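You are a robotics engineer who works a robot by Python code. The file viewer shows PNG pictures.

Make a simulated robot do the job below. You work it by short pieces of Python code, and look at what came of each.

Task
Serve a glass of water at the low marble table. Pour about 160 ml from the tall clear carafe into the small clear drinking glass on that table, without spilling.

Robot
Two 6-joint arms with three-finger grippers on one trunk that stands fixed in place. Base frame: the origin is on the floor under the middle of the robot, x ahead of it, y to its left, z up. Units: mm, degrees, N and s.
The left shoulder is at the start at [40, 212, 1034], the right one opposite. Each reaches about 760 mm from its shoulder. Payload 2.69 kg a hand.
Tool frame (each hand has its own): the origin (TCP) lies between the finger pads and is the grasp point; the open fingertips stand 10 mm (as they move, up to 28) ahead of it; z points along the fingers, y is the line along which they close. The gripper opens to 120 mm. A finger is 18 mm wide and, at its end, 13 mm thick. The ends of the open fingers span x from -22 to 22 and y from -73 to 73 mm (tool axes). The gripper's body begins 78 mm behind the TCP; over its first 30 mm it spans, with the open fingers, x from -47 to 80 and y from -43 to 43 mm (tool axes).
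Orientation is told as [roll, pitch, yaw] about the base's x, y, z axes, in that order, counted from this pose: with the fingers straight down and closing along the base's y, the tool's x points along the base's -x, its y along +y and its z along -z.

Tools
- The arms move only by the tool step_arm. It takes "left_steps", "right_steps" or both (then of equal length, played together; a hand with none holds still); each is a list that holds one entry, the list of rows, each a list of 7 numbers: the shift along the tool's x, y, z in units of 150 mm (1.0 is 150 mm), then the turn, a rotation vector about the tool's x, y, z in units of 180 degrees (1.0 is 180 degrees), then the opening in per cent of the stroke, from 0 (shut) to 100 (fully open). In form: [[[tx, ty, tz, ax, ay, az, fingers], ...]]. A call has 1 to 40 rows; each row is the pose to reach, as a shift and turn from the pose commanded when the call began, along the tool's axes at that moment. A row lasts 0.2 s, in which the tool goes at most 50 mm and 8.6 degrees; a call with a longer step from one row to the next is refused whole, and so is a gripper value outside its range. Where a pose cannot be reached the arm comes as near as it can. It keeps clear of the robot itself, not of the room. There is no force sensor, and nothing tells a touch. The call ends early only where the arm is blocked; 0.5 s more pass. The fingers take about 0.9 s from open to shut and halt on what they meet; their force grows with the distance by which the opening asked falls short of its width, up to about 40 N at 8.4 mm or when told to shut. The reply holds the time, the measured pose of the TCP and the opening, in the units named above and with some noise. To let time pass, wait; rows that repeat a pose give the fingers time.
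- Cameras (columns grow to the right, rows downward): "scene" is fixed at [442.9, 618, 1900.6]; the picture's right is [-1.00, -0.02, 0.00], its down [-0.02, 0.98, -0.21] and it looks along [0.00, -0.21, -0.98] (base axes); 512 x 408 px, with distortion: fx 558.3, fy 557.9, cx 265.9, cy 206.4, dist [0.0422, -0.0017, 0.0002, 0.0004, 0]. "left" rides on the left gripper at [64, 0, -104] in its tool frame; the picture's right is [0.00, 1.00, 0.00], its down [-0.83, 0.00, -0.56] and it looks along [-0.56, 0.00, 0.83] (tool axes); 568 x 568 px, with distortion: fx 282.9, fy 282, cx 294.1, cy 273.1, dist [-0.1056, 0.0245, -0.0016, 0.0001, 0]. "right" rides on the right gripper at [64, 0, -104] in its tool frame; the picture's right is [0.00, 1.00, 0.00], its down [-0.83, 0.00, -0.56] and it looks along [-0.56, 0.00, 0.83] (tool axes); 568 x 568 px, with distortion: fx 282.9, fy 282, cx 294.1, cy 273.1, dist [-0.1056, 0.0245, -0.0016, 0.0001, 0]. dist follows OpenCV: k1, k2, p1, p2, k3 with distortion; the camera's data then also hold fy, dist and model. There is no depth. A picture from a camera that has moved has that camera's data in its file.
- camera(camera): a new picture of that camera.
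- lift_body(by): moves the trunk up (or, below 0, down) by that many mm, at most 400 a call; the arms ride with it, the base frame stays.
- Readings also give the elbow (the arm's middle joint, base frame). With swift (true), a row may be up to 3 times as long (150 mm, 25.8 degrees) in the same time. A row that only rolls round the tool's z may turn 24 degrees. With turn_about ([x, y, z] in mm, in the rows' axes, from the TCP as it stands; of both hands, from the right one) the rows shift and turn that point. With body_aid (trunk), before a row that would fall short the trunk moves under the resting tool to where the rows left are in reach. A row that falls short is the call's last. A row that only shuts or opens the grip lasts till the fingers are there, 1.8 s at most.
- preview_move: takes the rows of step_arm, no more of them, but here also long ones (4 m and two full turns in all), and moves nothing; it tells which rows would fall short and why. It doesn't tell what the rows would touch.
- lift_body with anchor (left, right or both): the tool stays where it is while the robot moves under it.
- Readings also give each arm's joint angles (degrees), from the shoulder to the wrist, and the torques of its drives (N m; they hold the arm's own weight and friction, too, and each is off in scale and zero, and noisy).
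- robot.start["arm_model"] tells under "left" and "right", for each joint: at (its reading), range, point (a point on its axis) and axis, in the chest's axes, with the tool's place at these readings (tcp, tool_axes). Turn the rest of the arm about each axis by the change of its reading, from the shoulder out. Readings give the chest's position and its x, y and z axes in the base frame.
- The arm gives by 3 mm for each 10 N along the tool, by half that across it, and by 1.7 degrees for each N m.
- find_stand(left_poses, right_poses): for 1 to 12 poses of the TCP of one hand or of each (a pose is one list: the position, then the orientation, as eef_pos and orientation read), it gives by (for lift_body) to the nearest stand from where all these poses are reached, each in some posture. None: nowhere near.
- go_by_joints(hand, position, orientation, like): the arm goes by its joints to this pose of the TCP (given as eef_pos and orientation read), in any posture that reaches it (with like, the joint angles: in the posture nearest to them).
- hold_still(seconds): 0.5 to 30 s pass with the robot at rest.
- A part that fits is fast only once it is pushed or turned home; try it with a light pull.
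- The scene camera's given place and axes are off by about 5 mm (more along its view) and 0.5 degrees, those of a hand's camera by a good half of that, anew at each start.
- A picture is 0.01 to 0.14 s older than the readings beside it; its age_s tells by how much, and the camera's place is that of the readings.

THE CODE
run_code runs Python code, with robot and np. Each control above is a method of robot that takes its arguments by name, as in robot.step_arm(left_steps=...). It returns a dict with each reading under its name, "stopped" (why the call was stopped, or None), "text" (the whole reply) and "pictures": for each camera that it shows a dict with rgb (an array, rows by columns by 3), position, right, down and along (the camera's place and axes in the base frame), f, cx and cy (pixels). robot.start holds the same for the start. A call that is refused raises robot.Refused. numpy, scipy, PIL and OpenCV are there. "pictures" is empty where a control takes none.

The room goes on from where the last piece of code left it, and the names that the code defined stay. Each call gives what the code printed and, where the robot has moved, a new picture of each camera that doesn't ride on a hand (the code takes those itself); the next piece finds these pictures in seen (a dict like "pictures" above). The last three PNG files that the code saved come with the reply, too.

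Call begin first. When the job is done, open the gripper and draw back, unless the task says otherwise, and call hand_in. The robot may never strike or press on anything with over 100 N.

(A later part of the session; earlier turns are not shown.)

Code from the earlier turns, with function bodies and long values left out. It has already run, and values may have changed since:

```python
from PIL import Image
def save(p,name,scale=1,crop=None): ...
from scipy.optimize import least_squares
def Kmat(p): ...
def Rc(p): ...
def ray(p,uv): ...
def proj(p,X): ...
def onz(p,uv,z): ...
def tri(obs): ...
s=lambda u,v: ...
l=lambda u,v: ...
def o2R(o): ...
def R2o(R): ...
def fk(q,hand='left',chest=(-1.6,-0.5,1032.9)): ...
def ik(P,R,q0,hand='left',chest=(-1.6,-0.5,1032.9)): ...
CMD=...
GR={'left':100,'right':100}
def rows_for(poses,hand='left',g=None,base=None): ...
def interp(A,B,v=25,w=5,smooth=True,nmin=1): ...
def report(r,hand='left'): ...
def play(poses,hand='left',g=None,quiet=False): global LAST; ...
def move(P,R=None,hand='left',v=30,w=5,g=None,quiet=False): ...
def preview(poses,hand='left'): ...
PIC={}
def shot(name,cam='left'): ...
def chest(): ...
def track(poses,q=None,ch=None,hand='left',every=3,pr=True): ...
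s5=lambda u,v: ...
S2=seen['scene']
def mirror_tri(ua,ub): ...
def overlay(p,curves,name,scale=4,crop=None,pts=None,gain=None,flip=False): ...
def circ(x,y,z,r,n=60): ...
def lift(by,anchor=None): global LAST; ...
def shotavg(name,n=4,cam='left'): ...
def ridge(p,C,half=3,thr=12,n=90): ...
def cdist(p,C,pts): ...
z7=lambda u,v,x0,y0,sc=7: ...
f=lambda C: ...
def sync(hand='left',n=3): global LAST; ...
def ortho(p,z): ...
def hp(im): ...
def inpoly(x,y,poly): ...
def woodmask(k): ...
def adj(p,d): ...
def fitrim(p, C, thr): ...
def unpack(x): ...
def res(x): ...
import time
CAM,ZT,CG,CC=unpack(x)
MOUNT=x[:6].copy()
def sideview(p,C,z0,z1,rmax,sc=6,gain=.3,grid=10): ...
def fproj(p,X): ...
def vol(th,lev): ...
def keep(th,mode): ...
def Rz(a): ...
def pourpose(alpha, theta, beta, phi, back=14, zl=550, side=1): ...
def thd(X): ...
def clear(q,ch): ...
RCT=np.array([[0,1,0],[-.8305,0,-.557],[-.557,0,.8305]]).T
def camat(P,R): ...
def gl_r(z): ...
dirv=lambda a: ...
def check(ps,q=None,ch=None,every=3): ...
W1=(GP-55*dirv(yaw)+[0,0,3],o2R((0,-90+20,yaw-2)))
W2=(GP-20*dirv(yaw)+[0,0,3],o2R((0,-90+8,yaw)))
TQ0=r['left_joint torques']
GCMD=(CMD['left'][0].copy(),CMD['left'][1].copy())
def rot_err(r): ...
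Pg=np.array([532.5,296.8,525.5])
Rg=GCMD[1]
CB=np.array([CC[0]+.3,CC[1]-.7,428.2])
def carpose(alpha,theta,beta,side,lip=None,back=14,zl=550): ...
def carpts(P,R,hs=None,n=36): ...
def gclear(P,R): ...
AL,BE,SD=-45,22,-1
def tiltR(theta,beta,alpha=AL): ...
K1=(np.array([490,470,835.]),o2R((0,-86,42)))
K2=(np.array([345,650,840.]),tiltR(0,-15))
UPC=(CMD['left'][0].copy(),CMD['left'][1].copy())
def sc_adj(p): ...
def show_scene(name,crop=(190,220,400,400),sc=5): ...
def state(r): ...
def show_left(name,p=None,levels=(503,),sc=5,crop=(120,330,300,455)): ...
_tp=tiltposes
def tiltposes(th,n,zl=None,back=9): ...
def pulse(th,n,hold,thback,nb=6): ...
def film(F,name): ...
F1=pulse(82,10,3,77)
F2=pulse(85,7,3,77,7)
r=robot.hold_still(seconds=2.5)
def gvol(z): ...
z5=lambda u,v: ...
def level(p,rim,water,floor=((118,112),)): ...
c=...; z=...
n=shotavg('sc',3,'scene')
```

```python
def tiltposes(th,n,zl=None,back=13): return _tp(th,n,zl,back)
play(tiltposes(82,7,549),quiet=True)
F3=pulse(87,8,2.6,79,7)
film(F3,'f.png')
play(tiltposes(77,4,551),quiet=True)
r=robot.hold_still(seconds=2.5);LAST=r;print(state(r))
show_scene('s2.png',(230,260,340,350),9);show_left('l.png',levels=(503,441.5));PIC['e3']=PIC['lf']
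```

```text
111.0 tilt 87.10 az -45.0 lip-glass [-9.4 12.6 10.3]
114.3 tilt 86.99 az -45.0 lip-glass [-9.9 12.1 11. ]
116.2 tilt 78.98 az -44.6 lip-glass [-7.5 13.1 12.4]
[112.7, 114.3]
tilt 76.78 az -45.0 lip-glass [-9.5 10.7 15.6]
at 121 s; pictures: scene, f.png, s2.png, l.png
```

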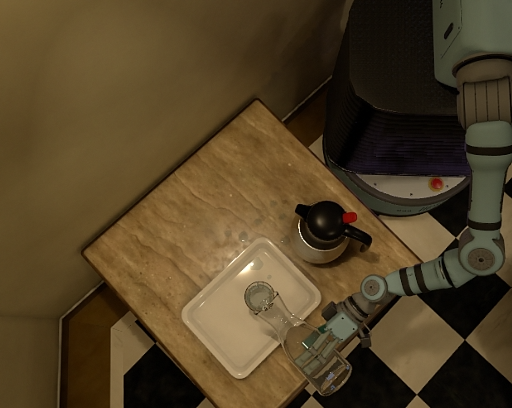

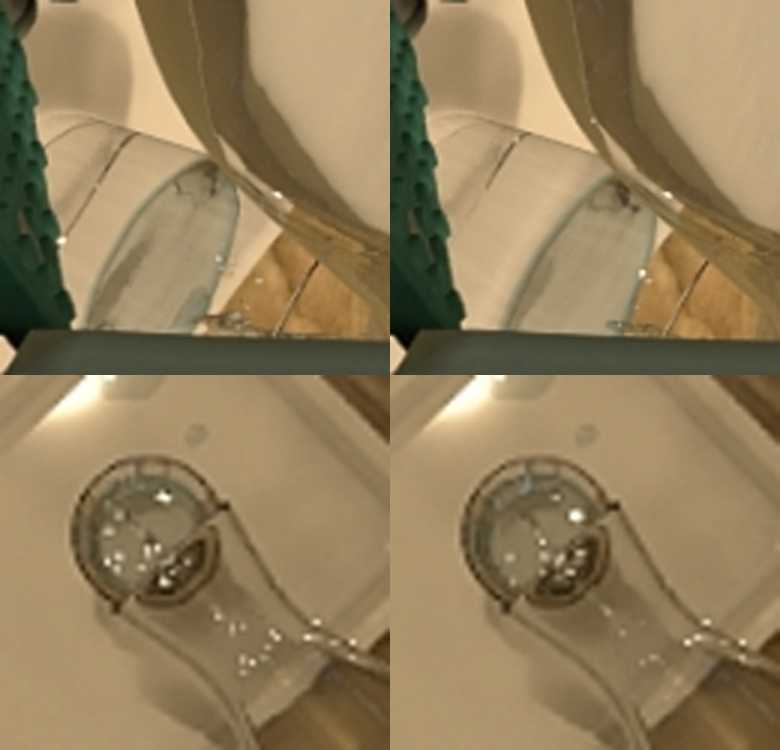

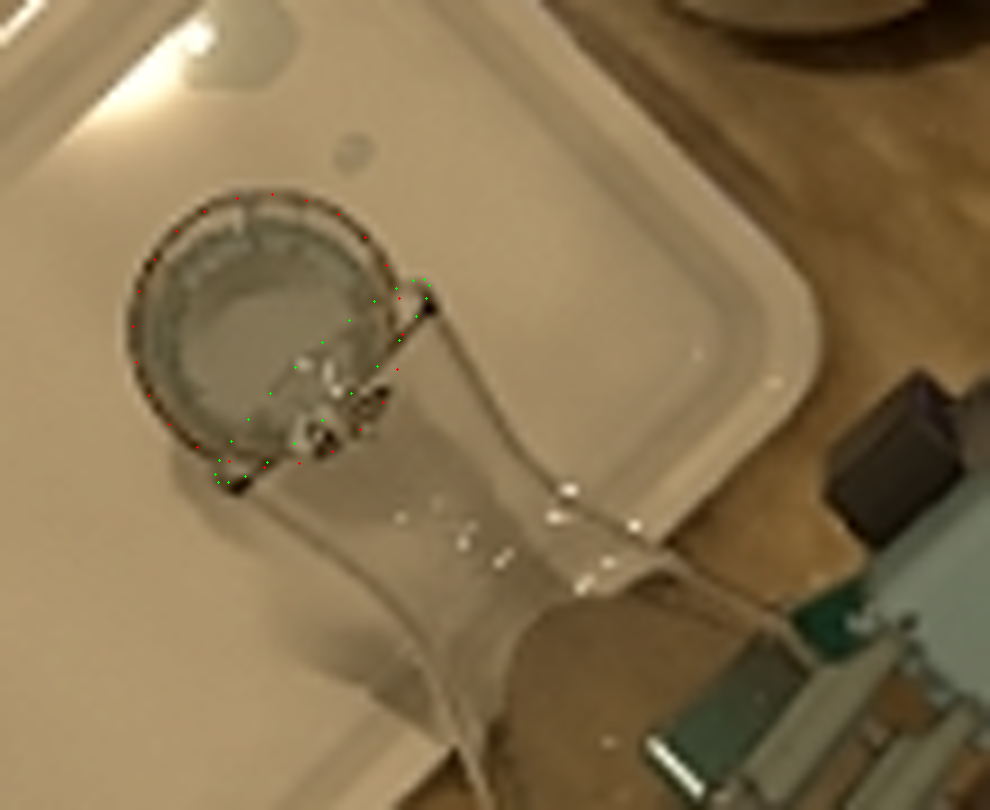

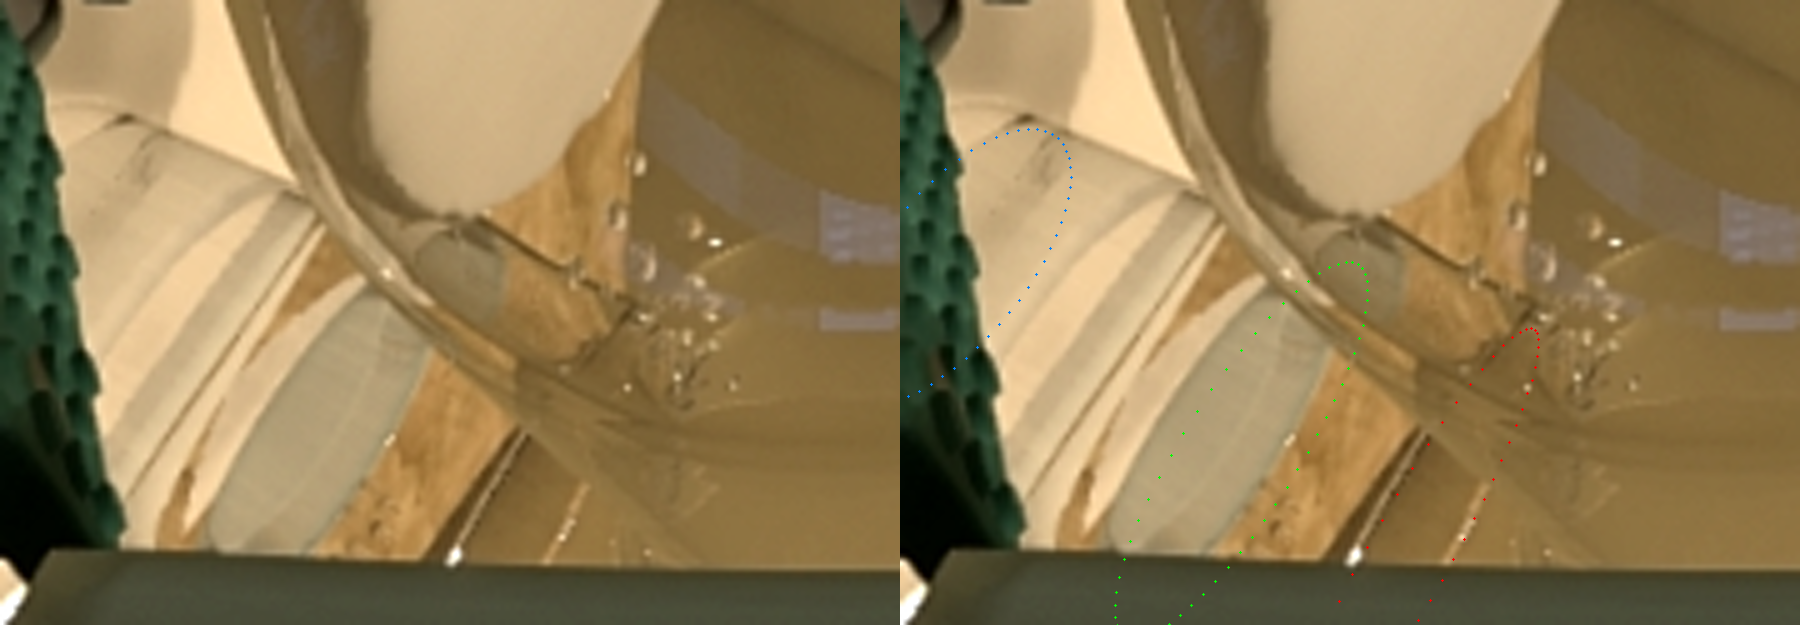

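```python
c,z=level(PIC['e3'],[(454,556),(491,492),(526,436),(551,560),(588,487)],[(364,289),(300,359),(250,432),(211,520),(431,350),(390,440),(350,502),(312,552)],floor=((125,118),))
a=overlay(c,[circ(*CG),circ(CG[0],CG[1],z,gl_r(z),120),circ(CG[0],CG[1],503,gl_r(503)),circ(CG[0],CG[1],441.5,25.6)],'l.png',9,(130,345,260,455),gain=.5)
```

```text
corr [ 1.1  1.5  1.   0.1 -0.2  0. ] z 499.7 V 150 [-0.2 -0.1 -0.1 -0.3 -0.3  0.4 -0.  -0.3  0.3  0.4  0.   0.  -0.2 -0.3]
at 121 s; pictures: l.png
```

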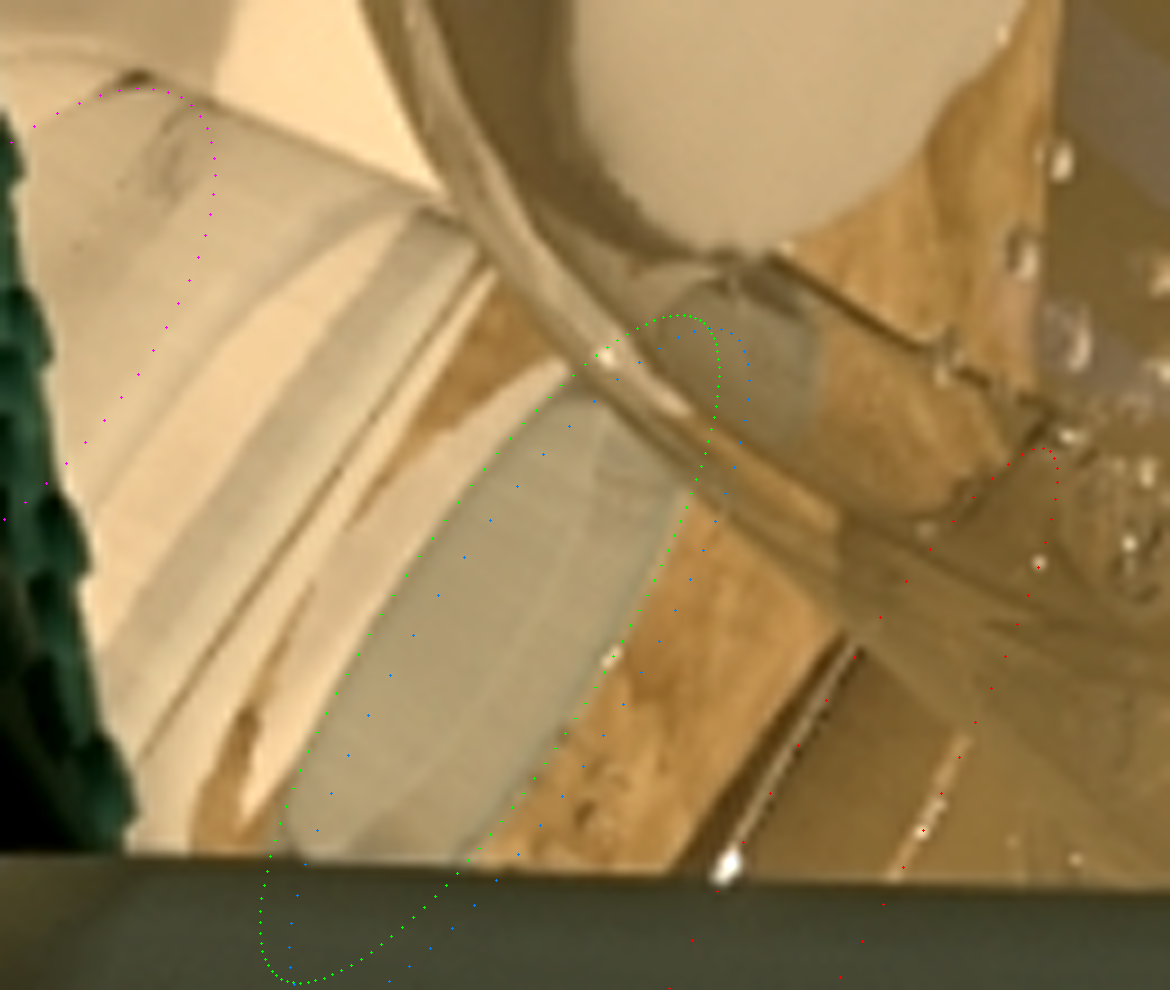

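```python
ps=tiltposes(83,7,550)+tiltposes(87.2,7)
ps+= [ps[-1]]*9
ps+=tiltposes(79,7)+tiltposes(77,4,551)
r=play(ps,quiet=True)
r=robot.hold_still(seconds=3);LAST=r;print(state(r))
show_scene('s2.png',(230,260,340,350),9);show_left('l.png',levels=(503,441.5));PIC['e4']=PIC['lf']
```

```text
tilt 76.97 az -45.0 lip-glass [-8.5 11.5 14.4]
at 131 s; pictures: scene, s2.png, l.png
```

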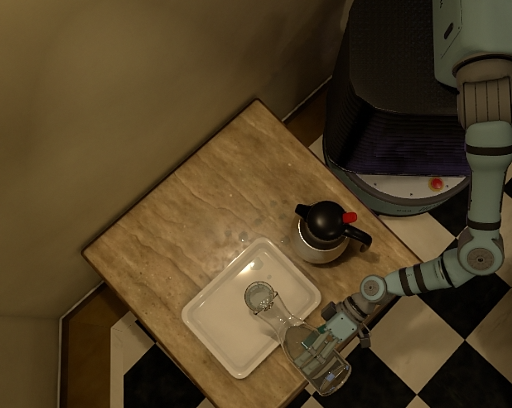

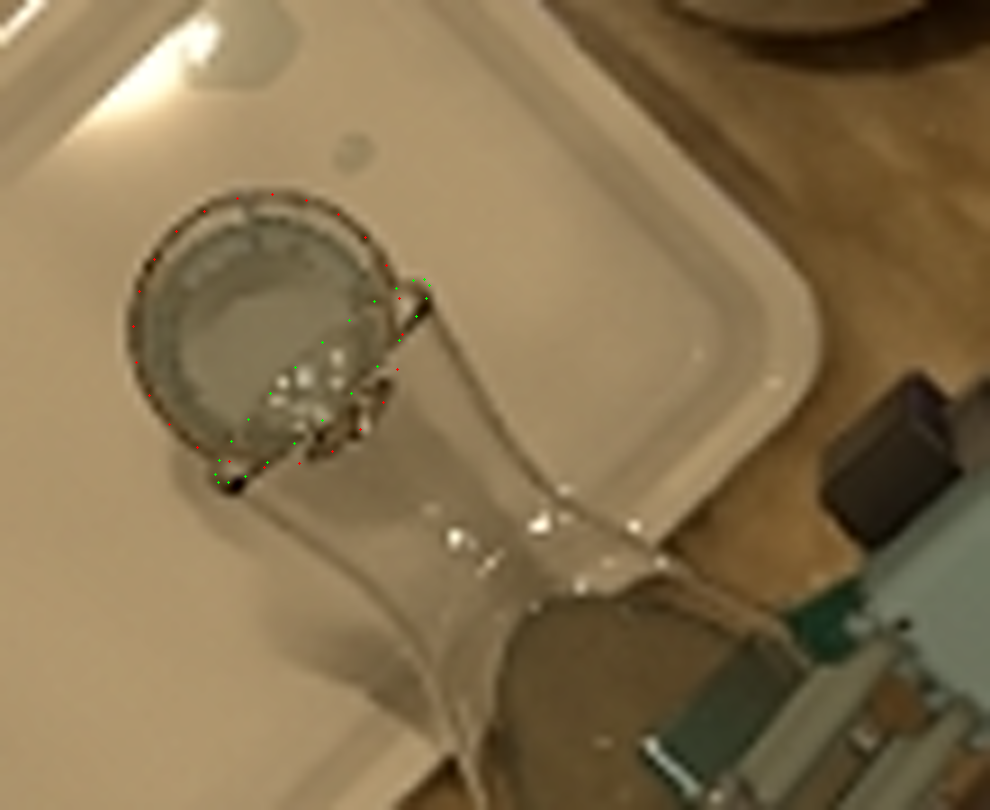

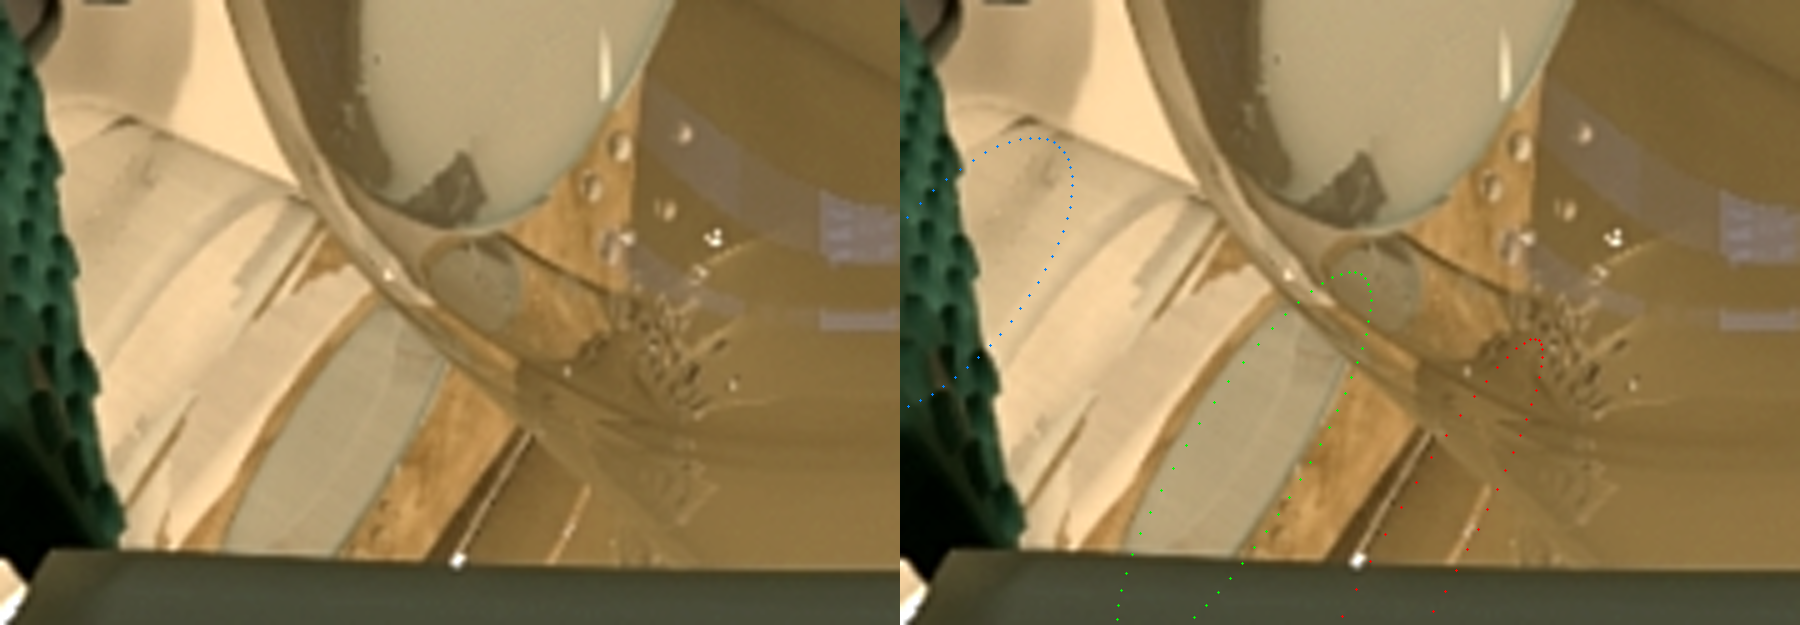

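```python
c,z=level(PIC['e4'],[(457,561),(494,497),(529,440),(553,560),(588,490)],[(382,304),(320,372),(268,445),(230,535),(446,365),(404,455),(365,512),(332,553)],floor=((128,121),))
TB=carpose(AL,60,BE,SD,back=13,zl=630)
ps=interp(CMD['left'],carpose(AL,72,BE,SD,back=13,zl=560),v=4,w=1)
play(ps,quiet=True);robot.hold_still(seconds=2)
ps=interp(CMD['left'],TB,v=6,w=1.5);check(ps,every=6);print([gclear(*p) for p in ps[::4]]);preview(ps)
play(ps);robot.hold_still(seconds=1.5)
_lift=lift
def lift(by):
    global LAST
    t0=LAST['trunk travel left (down, up)'][0];r=robot.lift_body(by=by);LAST=r;d=t0-r['trunk travel left (down, up)'][0]
    for h in CMD: CMD[h][0]=CMD[h][0]+[0,0,by if abs(d-by)<3 else d]
    report(r);print('moved',d,'err',np.array(r['left_eef_pos'])-CMD['left'][0])
lift(250)
```

```text
corr [ 1.   0.6 -0.7 -0.1 -0.2 -0.4] z 502.7 V 159 [-0.1 -0.  -0.2 -0.3 -0.1  0.6  0.1 -0.6  0.4  0.3 -0.3  0.1  0.3 -0.1]
0 [333.2 673.8 546.6] [-21.3  54.7   0.   70.4 -45.8 -22.6  47.5] e0.0 dq0 ({'elb': 172, 'fore': 66, 'wr': 57, 'hand': 101}, 535, 32)
6 [335.6 671.3 567.3] [-26.5  59.7   0.   74.8 -45.7 -23.8  59.3] e0.0 dq3 ({'elb': 192, 'fore': 74, 'wr': 63, 'hand': 104}, 531, 53)
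12 [337.6 669.4 583.9] [-31.1  64.1   0.   77.8 -47.3 -25.4  71.1] e0.0 dq0 ({'elb': 208, 'fore': 81, 'wr': 70, 'hand': 108}, 522, 72)
[(np.float64(21.1), 470, 130), (np.float64(40.7), 477, 133), (np.float64(66.8), 488, 139), (np.float64(73.3), 493, 141)]
every row is in reach
t 138.1 stop None pos [339.5, 670.3, 582.8] ori [66.0, -28.6, -40.8] gap 96.4 q [-31.9, 64.8, 0.0, 78.2, -47.8, -25.9, 72.5] elbow [-4.4, 473.8, 809.2] chest 933.0
t 143.1 stop None pos [338.0, 670.2, 833.4] ori [66.1, -28.4, -40.8] gap 96.4 q [-33.0, 65.6, 0.0, 79.0, -47.3, -26.8, 72.9] elbow [-4.3, 477.4, 1061.5] chest 1179.7
moved 250.0 err [ 0.4  0.8 -0.5]
at 143 s; pictures: scene
```

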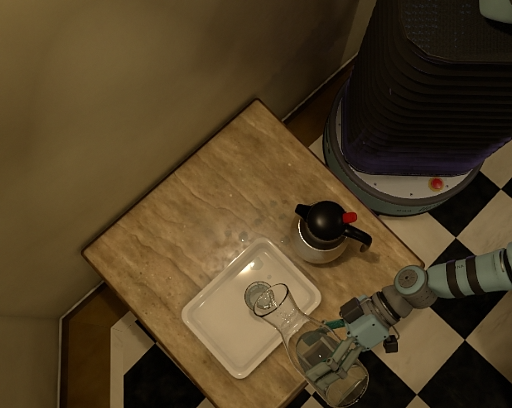

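```python
ps=interp(CMD['left'],K2,w=3);preview(ps);play(ps)
r=robot.hold_still(seconds=3);LAST=r;print(state(r))
p=shotavg('u1',3)
def carcirc(p,h,r):
    # circle on the carafe, placed through the camera's own tool pose
    R=Rc(p)@RCT.T;P=p['position']-R@[64,0,-104]
    return (circ(0,0,h,r,120)+CB-Pg)@(R@Rg.T).T+P
a=overlay(adj(PIC['c4'],MOUNT),[carcirc(PIC['c4'],76,46.1)],None,2,(60,0,510,330));b=overlay(adj(p,MOUNT),[carcirc(p,76,46.1),carcirc(p,52,46.1)],None,2,(60,0,510,330))
Image.fromarray(np.hstack([a,b])).save('u.png')
```

```text
every row is in reach
t 150.7 stop None pos [345.2, 652.9, 841.4] ori [-3.5, -86.0, 63.7] gap 96.4 q [-11.2, 41.7, 0.0, 76.9, -57.6, -52.1, 113.8] elbow [26.8, 408.1, 960.0] chest 1179.6
tilt 0.21 az 179.5 lip-glass [-142.6   97.4  459.1]
at 154 s; pictures: scene, u.png
```

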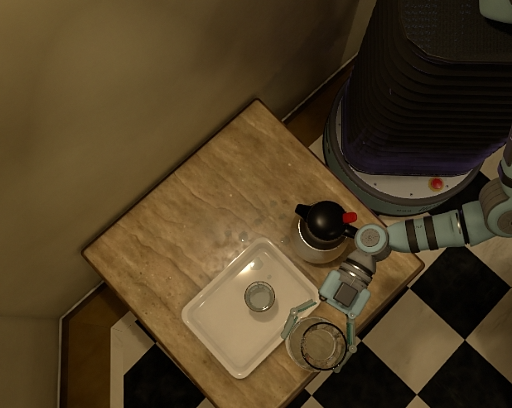

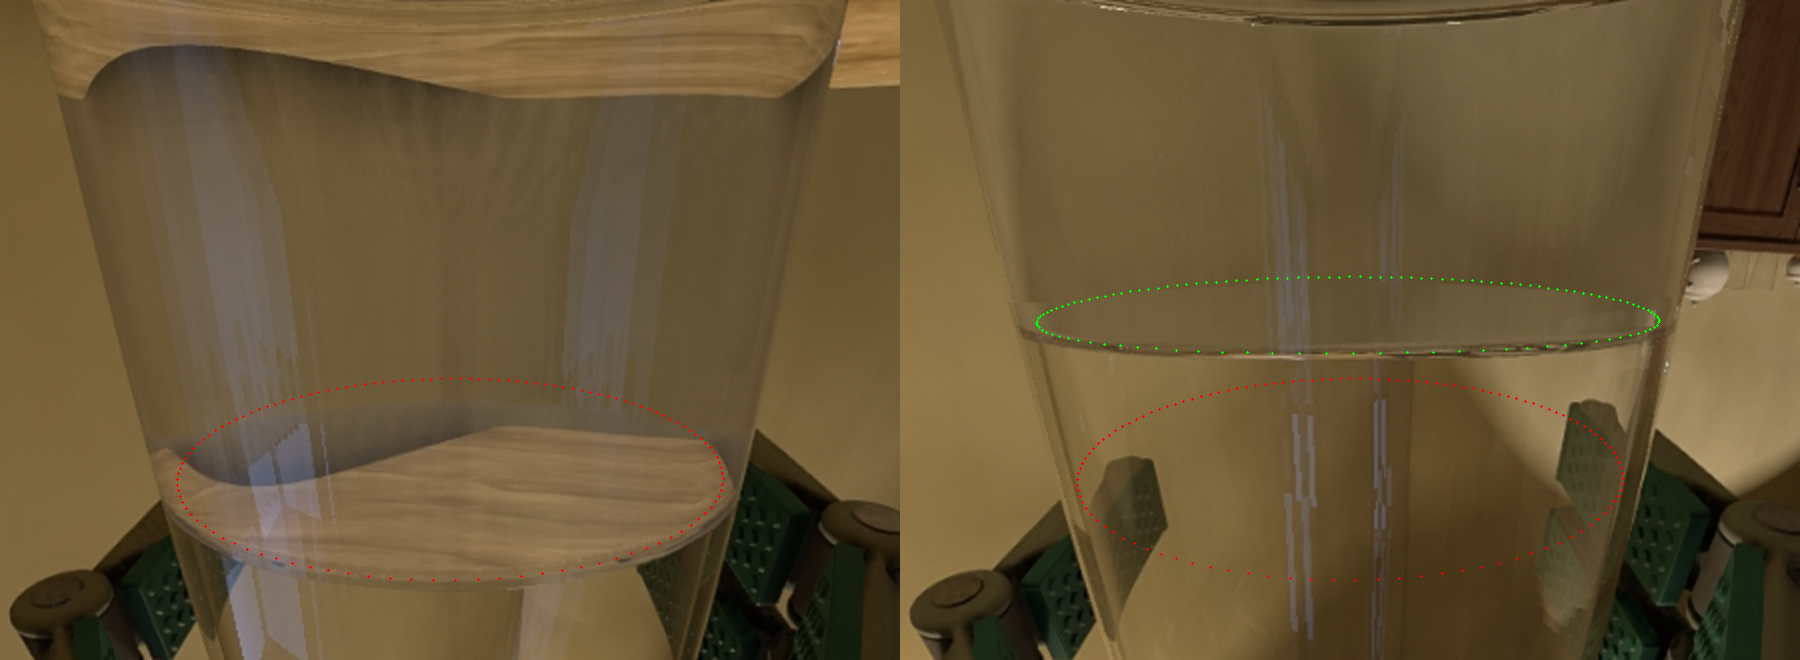

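```python
HI=(UPC[0]+[0,0,260],UPC[1])
ps=interp(CMD['left'],K1,v=20)+interp(K1,HI,v=20);preview(ps);play(ps)
lift(-130);lift(-130)
r=robot.hold_still(seconds=1);LAST=r;report(r);print(np.array(r['left_eef_pos'])-CMD['left'][0],rot_err(r),CMD['left'][0],GCMD[0])
p=shotavg('u2',2)
Image.fromarray(np.hstack([PIC['c4']['rgb'],p['rgb']])).resize((1704,852),Image.LANCZOS).save('c4.png')
```

```text
every row is in reach
t 161.3 stop None pos [533.0, 296.9, 831.1] ori [-4.0, -86.3, 24.0] gap 96.4 q [4.1, 1.6, 0.0, 82.0, -88.5, -19.8, 91.7] elbow [88.7, 217.4, 887.6] chest 1179.9
t 163.4 stop None pos [532.6, 296.9, 700.6] ori [-4.2, -86.2, 24.5] gap 96.4 q [4.1, 1.5, 0.0, 81.9, -88.6, -19.9, 91.7] elbow [88.3, 220.6, 761.0] chest 1051.2
moved -130.0 err [0.9 0.8 0.4]
t 165.5 stop None pos [533.0, 297.4, 570.3] ori [-4.7, -86.3, 24.9] gap 96.4 q [4.2, 1.6, 0.0, 81.8, -88.7, -19.8, 91.9] elbow [89.7, 217.8, 629.5] chest 920.1
moved -130.0 err [1.3 1.3 0.1]
t 166.5 stop None pos [532.1, 298.1, 569.3] ori [-3.7, -86.2, 23.8] gap 96.4 q [4.1, 1.5, 0.0, 81.8, -89.0, -19.9, 92.1] elbow [89.7, 217.8, 629.5] chest 920.1
[ 0.4  2.  -0.9] [-0.2 -0.3  0.1] [531.7 296.1 570.2] [531.7 296.1 525.2]
at 167 s; pictures: scene, c4.png
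```

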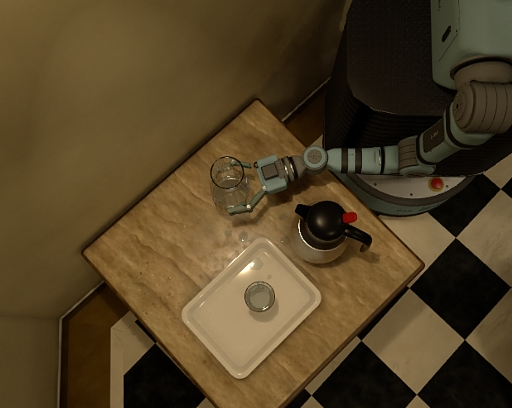

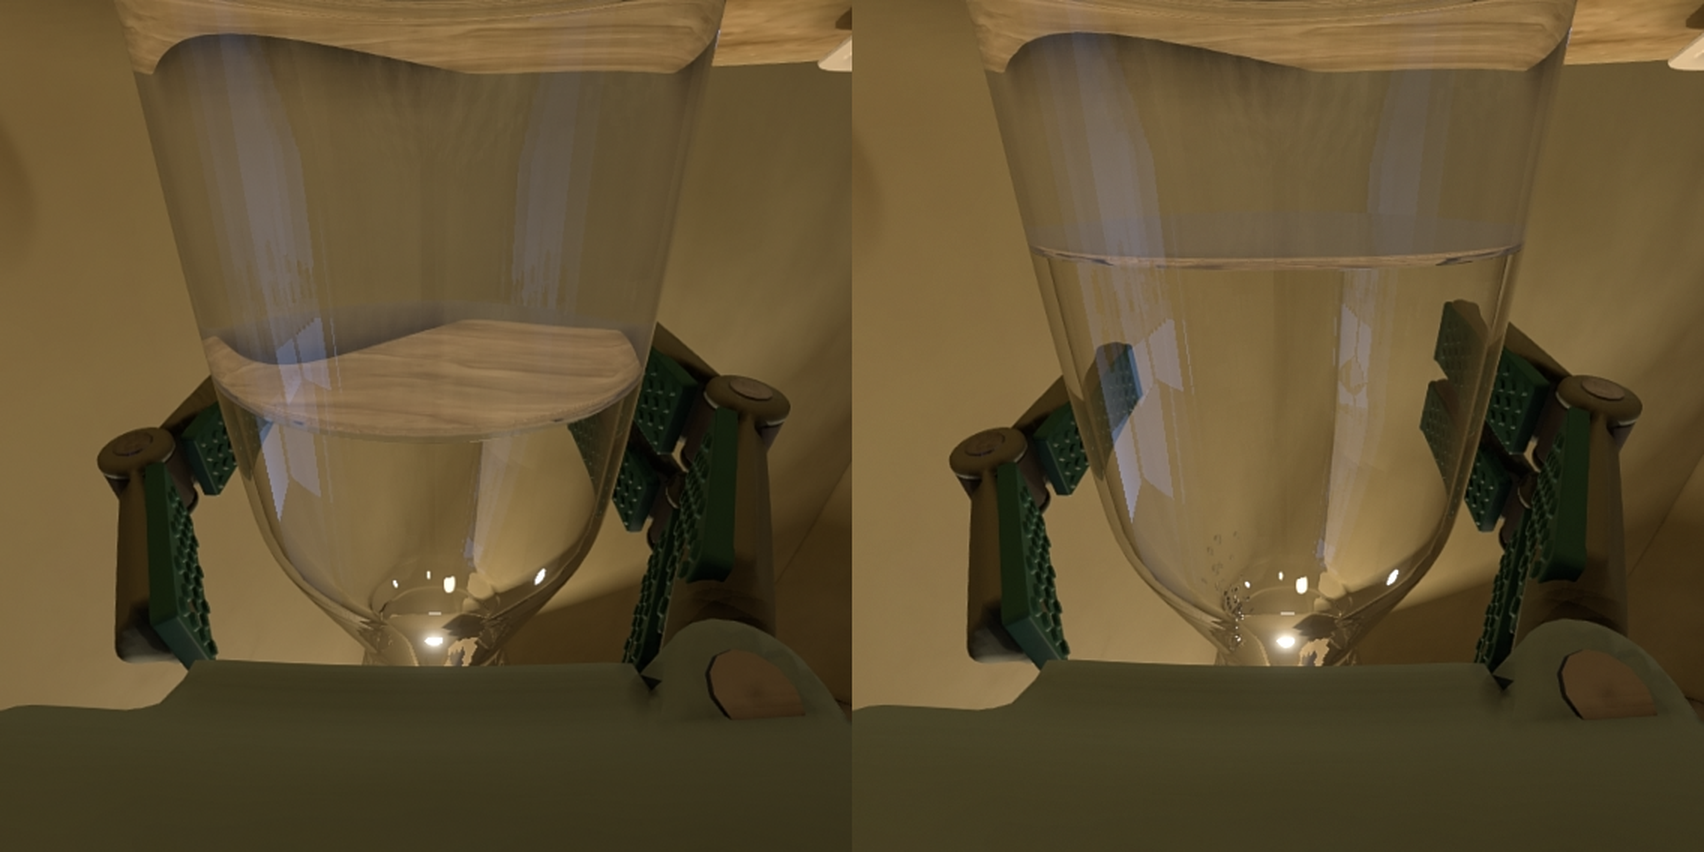

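```python
r=move(GCMD[0]+[0,0,6],GCMD[1],v=6);print(r['left_joint torques'])
for dz in (2,0,-1):
    r=move(GCMD[0]+[0,0,dz],v=1.5,quiet=True);print(dz,r['left_eef_pos'],r['left_joint torques'])
print('at grasp',TQ0)
p=shotavg('u3',2)
Image.fromarray(np.hstack([PIC['c3']['rgb'],p['rgb']])).resize((1704,852),Image.LANCZOS).save('c4.png')
```

```text
t 169.1 stop None pos [531.4, 296.4, 530.2] ori [-1.8, -85.9, 21.9] gap 96.4 q [6.3, 1.2, 0.0, 69.7, -114.1, -21.8, 118.6] elbow [98.3, 218.8, 632.7] chest 920.1
[11.58, 0.2, -1.48, 10.94, -0.79, -2.4, 0.19]
2 [533.2, 296.7, 527.4] [11.25, -0.23, -1.49, 11.33, -0.75, -2.48, 0.16]
0 [532.7, 297.7, 524.9] [10.1, -0.06, -1.52, 9.51, -0.58, -2.18, 0.36]
-1 [532.5, 297.5, 524.9] [8.38, 0.01, -1.38, 7.52, -0.28, -1.88, 0.19]
at grasp [7.09, -1.31, -1.55, 6.54, -0.43, -0.98, 0.43]
at 171 s; pictures: scene, c4.png
```

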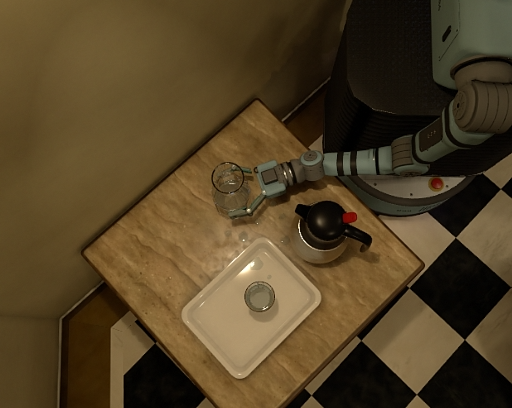

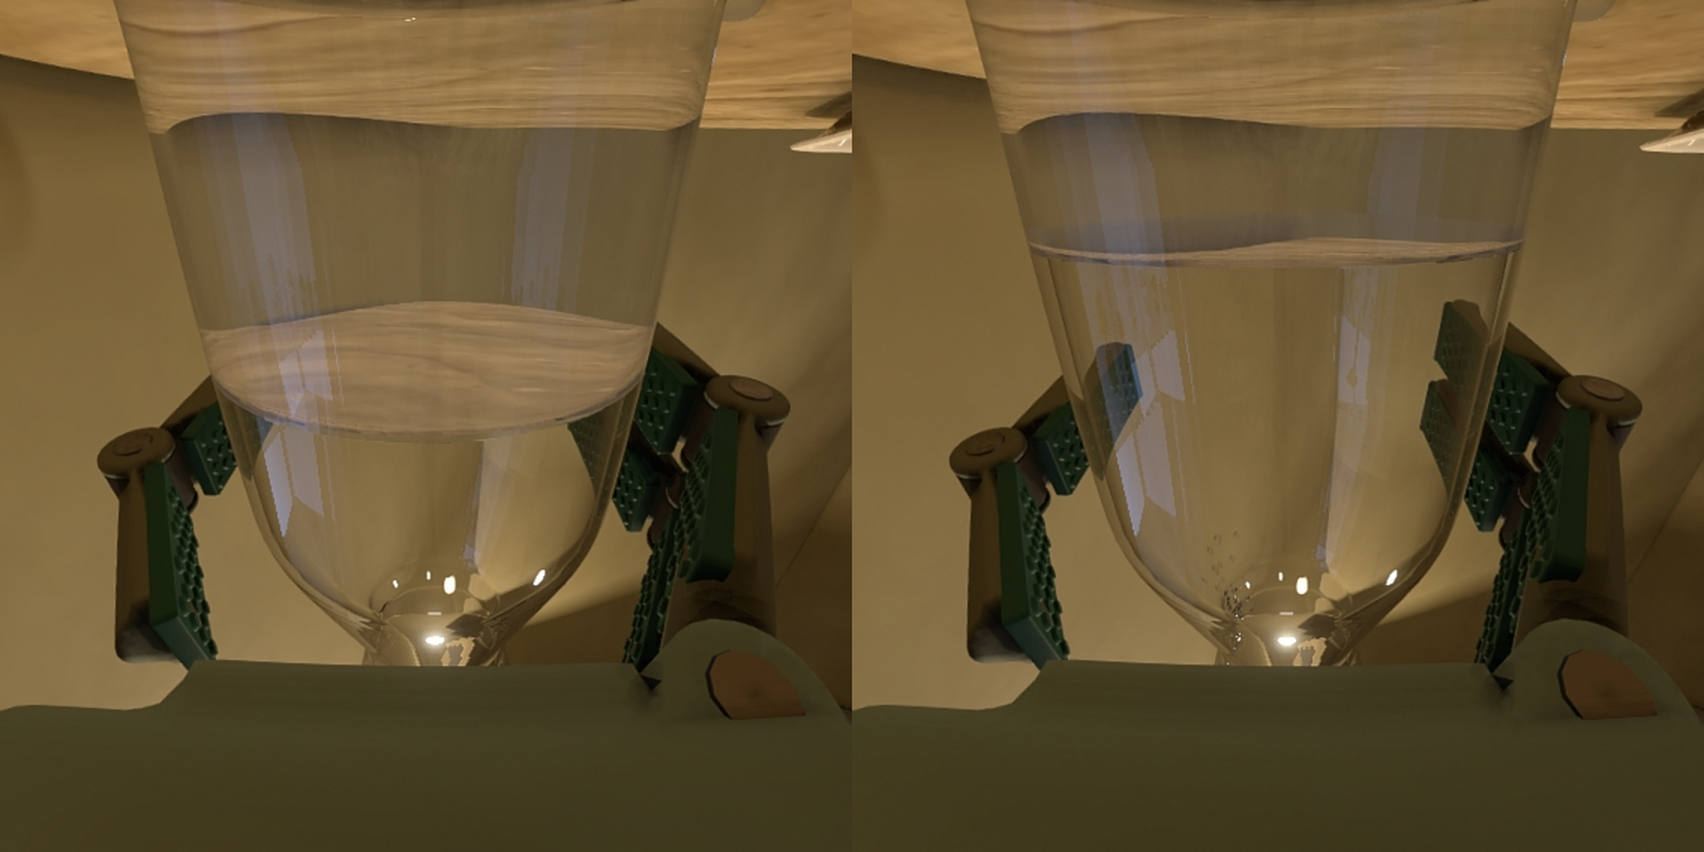

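```python
cur=tuple(CMD['left'])
r=robot.step_arm(left_steps=[rows_for([cur]*8,g=[72,76,79,82,86,92,100,100])]);GR['left']=100;LAST=r;report(r)
move(*W2,v=8,w=2);move(*W1,v=10,w=2)
T=(np.array([420,242,525.]),o2R((0,-54,5)));ps=interp(CMD['left'],T,v=15,w=3);check(ps);preview(ps);play(ps)
p=shotavg('b7',3);c=adj(p,MOUNT)
ims=[sideview(CAM['b6'],CC,410,660,60,sc=4.5)[0],sideview(c,CC,410,660,60,sc=4.5)[0]]
Image.fromarray(np.hstack(ims)).save('c.png')
```

```text
t 173.8 stop None pos [532.3, 296.7, 523.4] ori [-0.2, -86.3, 20.4] gap 120.4 q [7.3, 1.4, 0.0, 66.1, -120.3, -23.2, 125.2] elbow [104.9, 216.3, 633.9] chest 919.0
t 175.8 stop None pos [512.0, 287.9, 528.0] ori [-1.2, -82.1, 21.4] gap 120.4 q [1.5, 0.1, 0.0, 78.4, -94.3, -20.0, 97.8] elbow [75.8, 212.4, 628.5] chest 919.0
t 178.0 stop None pos [477.7, 277.1, 526.4] ori [0.3, -70.2, 17.6] gap 120.4 q [-5.1, 0.3, 0.0, 96.0, -39.4, -27.2, 42.6] elbow [42.9, 211.9, 626.9] chest 919.0
0 [475.1 274.7 528.1] [ -5.3   0.1   0.   97.2 -37.2 -28.2  40.2] e0.0 dq0 ({'elb': 196, 'fore': 77, 'wr': 49, 'hand': 39}, 121, 52)
3 [459.8 265.6 527.3] [ -7.9   1.    0.  103.2 -23.8 -33.1  26.9] e0.0 dq5 ({'elb': 200, 'fore': 77, 'wr': 48, 'hand': 37}, 126, 59)
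6 [436.4 251.8 525.9] [-10.9   2.6   0.  110.9 -10.  -42.4  14.2] e0.0 dq4 ({'elb': 204, 'fore': 78, 'wr': 48, 'hand': 27}, 134, 70)
9 [421.1 242.7 525.1] [-12.2   3.9   0.  115.1  -3.6 -49.    9. ] e0.0 dq1 ({'elb': 204, 'fore': 78, 'wr': 49, 'hand': 22}, 140, 70)
10 [420. 242. 525.] [-12.2   4.    0.  115.3  -3.2 -49.5   8.7] e0.0 dq0 ({'elb': 204, 'fore': 78, 'wr': 49, 'hand': 22}, 141, 70)
every row is in reach
t 180.5 stop None pos [420.3, 244.2, 523.6] ori [0.5, -54.2, 5.1] gap 120.4 q [-12.5, 3.9, 0.0, 115.0, -3.8, -48.7, 9.0] elbow [3.1, 231.8, 628.6] chest 919.0
at 181 s; pictures: scene, c.png
```

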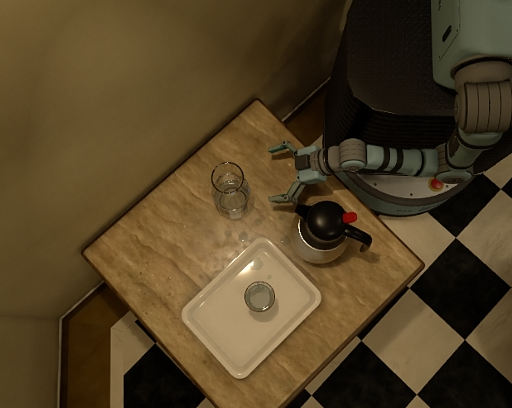

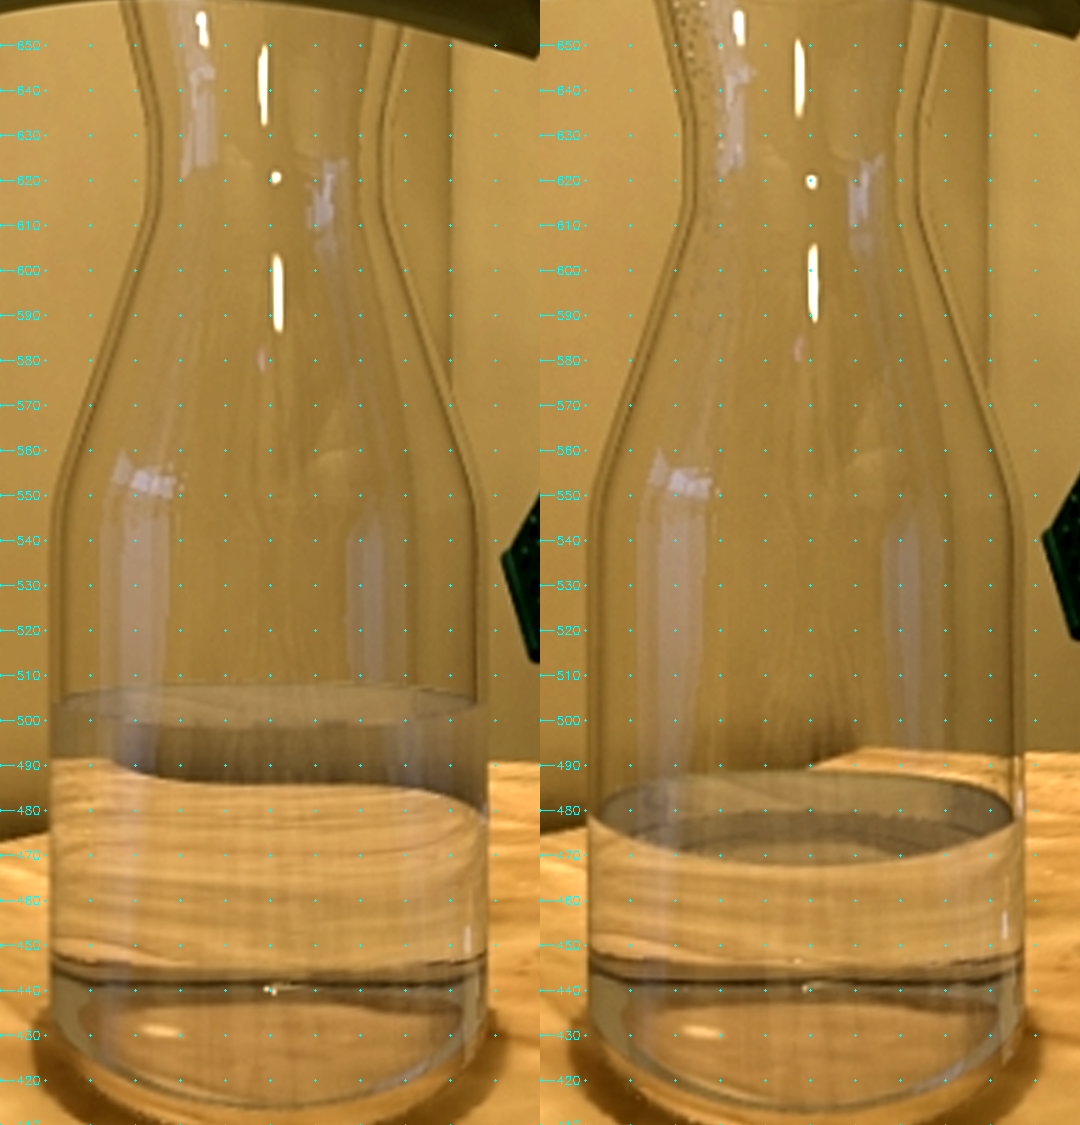

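```python
play([tuple(CMD['left'])],g=45,quiet=True)
lift(290)
play([tuple(CMD['left'])],g=100,quiet=True)
T=(np.array([340,430,810.]),o2R((0,-15,5)));ps=interp(CMD['left'],T);check(ps);preview(ps)
```

```text
t 185.5 stop None pos [421.1, 244.2, 813.1] ori [0.3, -54.0, 5.0] gap 53.7 q [-12.5, 4.0, 0.0, 115.0, -3.7, -48.8, 9.0] elbow [1.0, 230.8, 918.0] chest 1208.3
moved 290.0 err [ 1.1  2.2 -1.9]
0 [418.8 244.7 814.9] [-12.2   4.8   0.  115.8  -2.6 -50.6   9. ] e0.0 dq0 ({'elb': 295, 'fore': 242, 'wr': 207, 'hand': 128}, 144, 360)
3 [402.7 282.6 813.9] [-11.3  16.4   0.  118.6   6.2 -61.7  14.3] e0.0 dq5 ({'elb': 279, 'fore': 237, 'wr': 207, 'hand': 116}, 181, 360)
6 [375.2 347.3 812.2] [-10.1  36.8   0.  116.9  25.4 -71.5  21.8] e0.0 dq7 ({'elb': 294, 'fore': 254, 'wr': 213, 'hand': 108}, 246, 360)
9 [350.1 406.4 810.6] [ -8.6  50.9   0.  108.7  43.5 -74.6  20.2] e0.0 dq5 ({'elb': 332, 'fore': 282, 'wr': 226, 'hand': 109}, 306, 361)
12 [340. 430. 810.] [ -7.3  54.4   0.  103.9  49.5 -76.5  16.7] e0.0 dq1 ({'elb': 343, 'fore': 292, 'wr': 233, 'hand': 103}, 330, 362)
every row is in reach
at 187 s; pictures: scene
```

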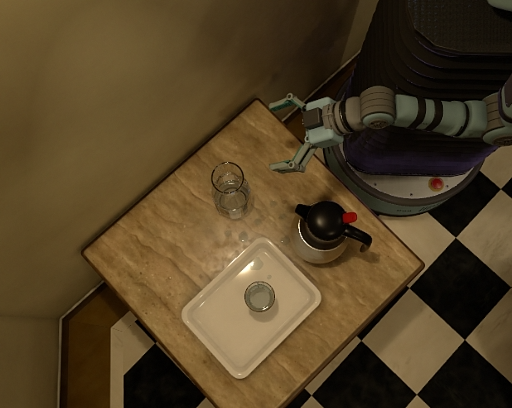

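```python
n=shotavg('sc',3,'scene')
Image.fromarray(np.hstack([overlay(x,[],None,4,(170,150,380,390),gain=.5) for x in (S2,n)])).save('s.png')
play(ps);robot.hold_still(seconds=1)
p=shotavg('fin',3);c=adj(p,MOUNT)
a=ortho(CAM['L0'],430)[340:830,250:700];b=ortho(c,430)[340:830,250:700]
Image.fromarray(np.hstack([a,b])).resize((1710,931),Image.LANCZOS).save('o.png');save(p,'l.png',1.7)
```

```text
t 189.5 stop None pos [340.1, 432.2, 807.4] ori [-0.2, -15.4, 5.1] gap 119.6 q [-8.5, 55.0, 0.0, 103.9, 49.8, -74.8, 17.1] elbow [42.6, 451.5, 1038.9] chest 1208.3
at 191 s; pictures: scene, s.png, o.png, l.png
```

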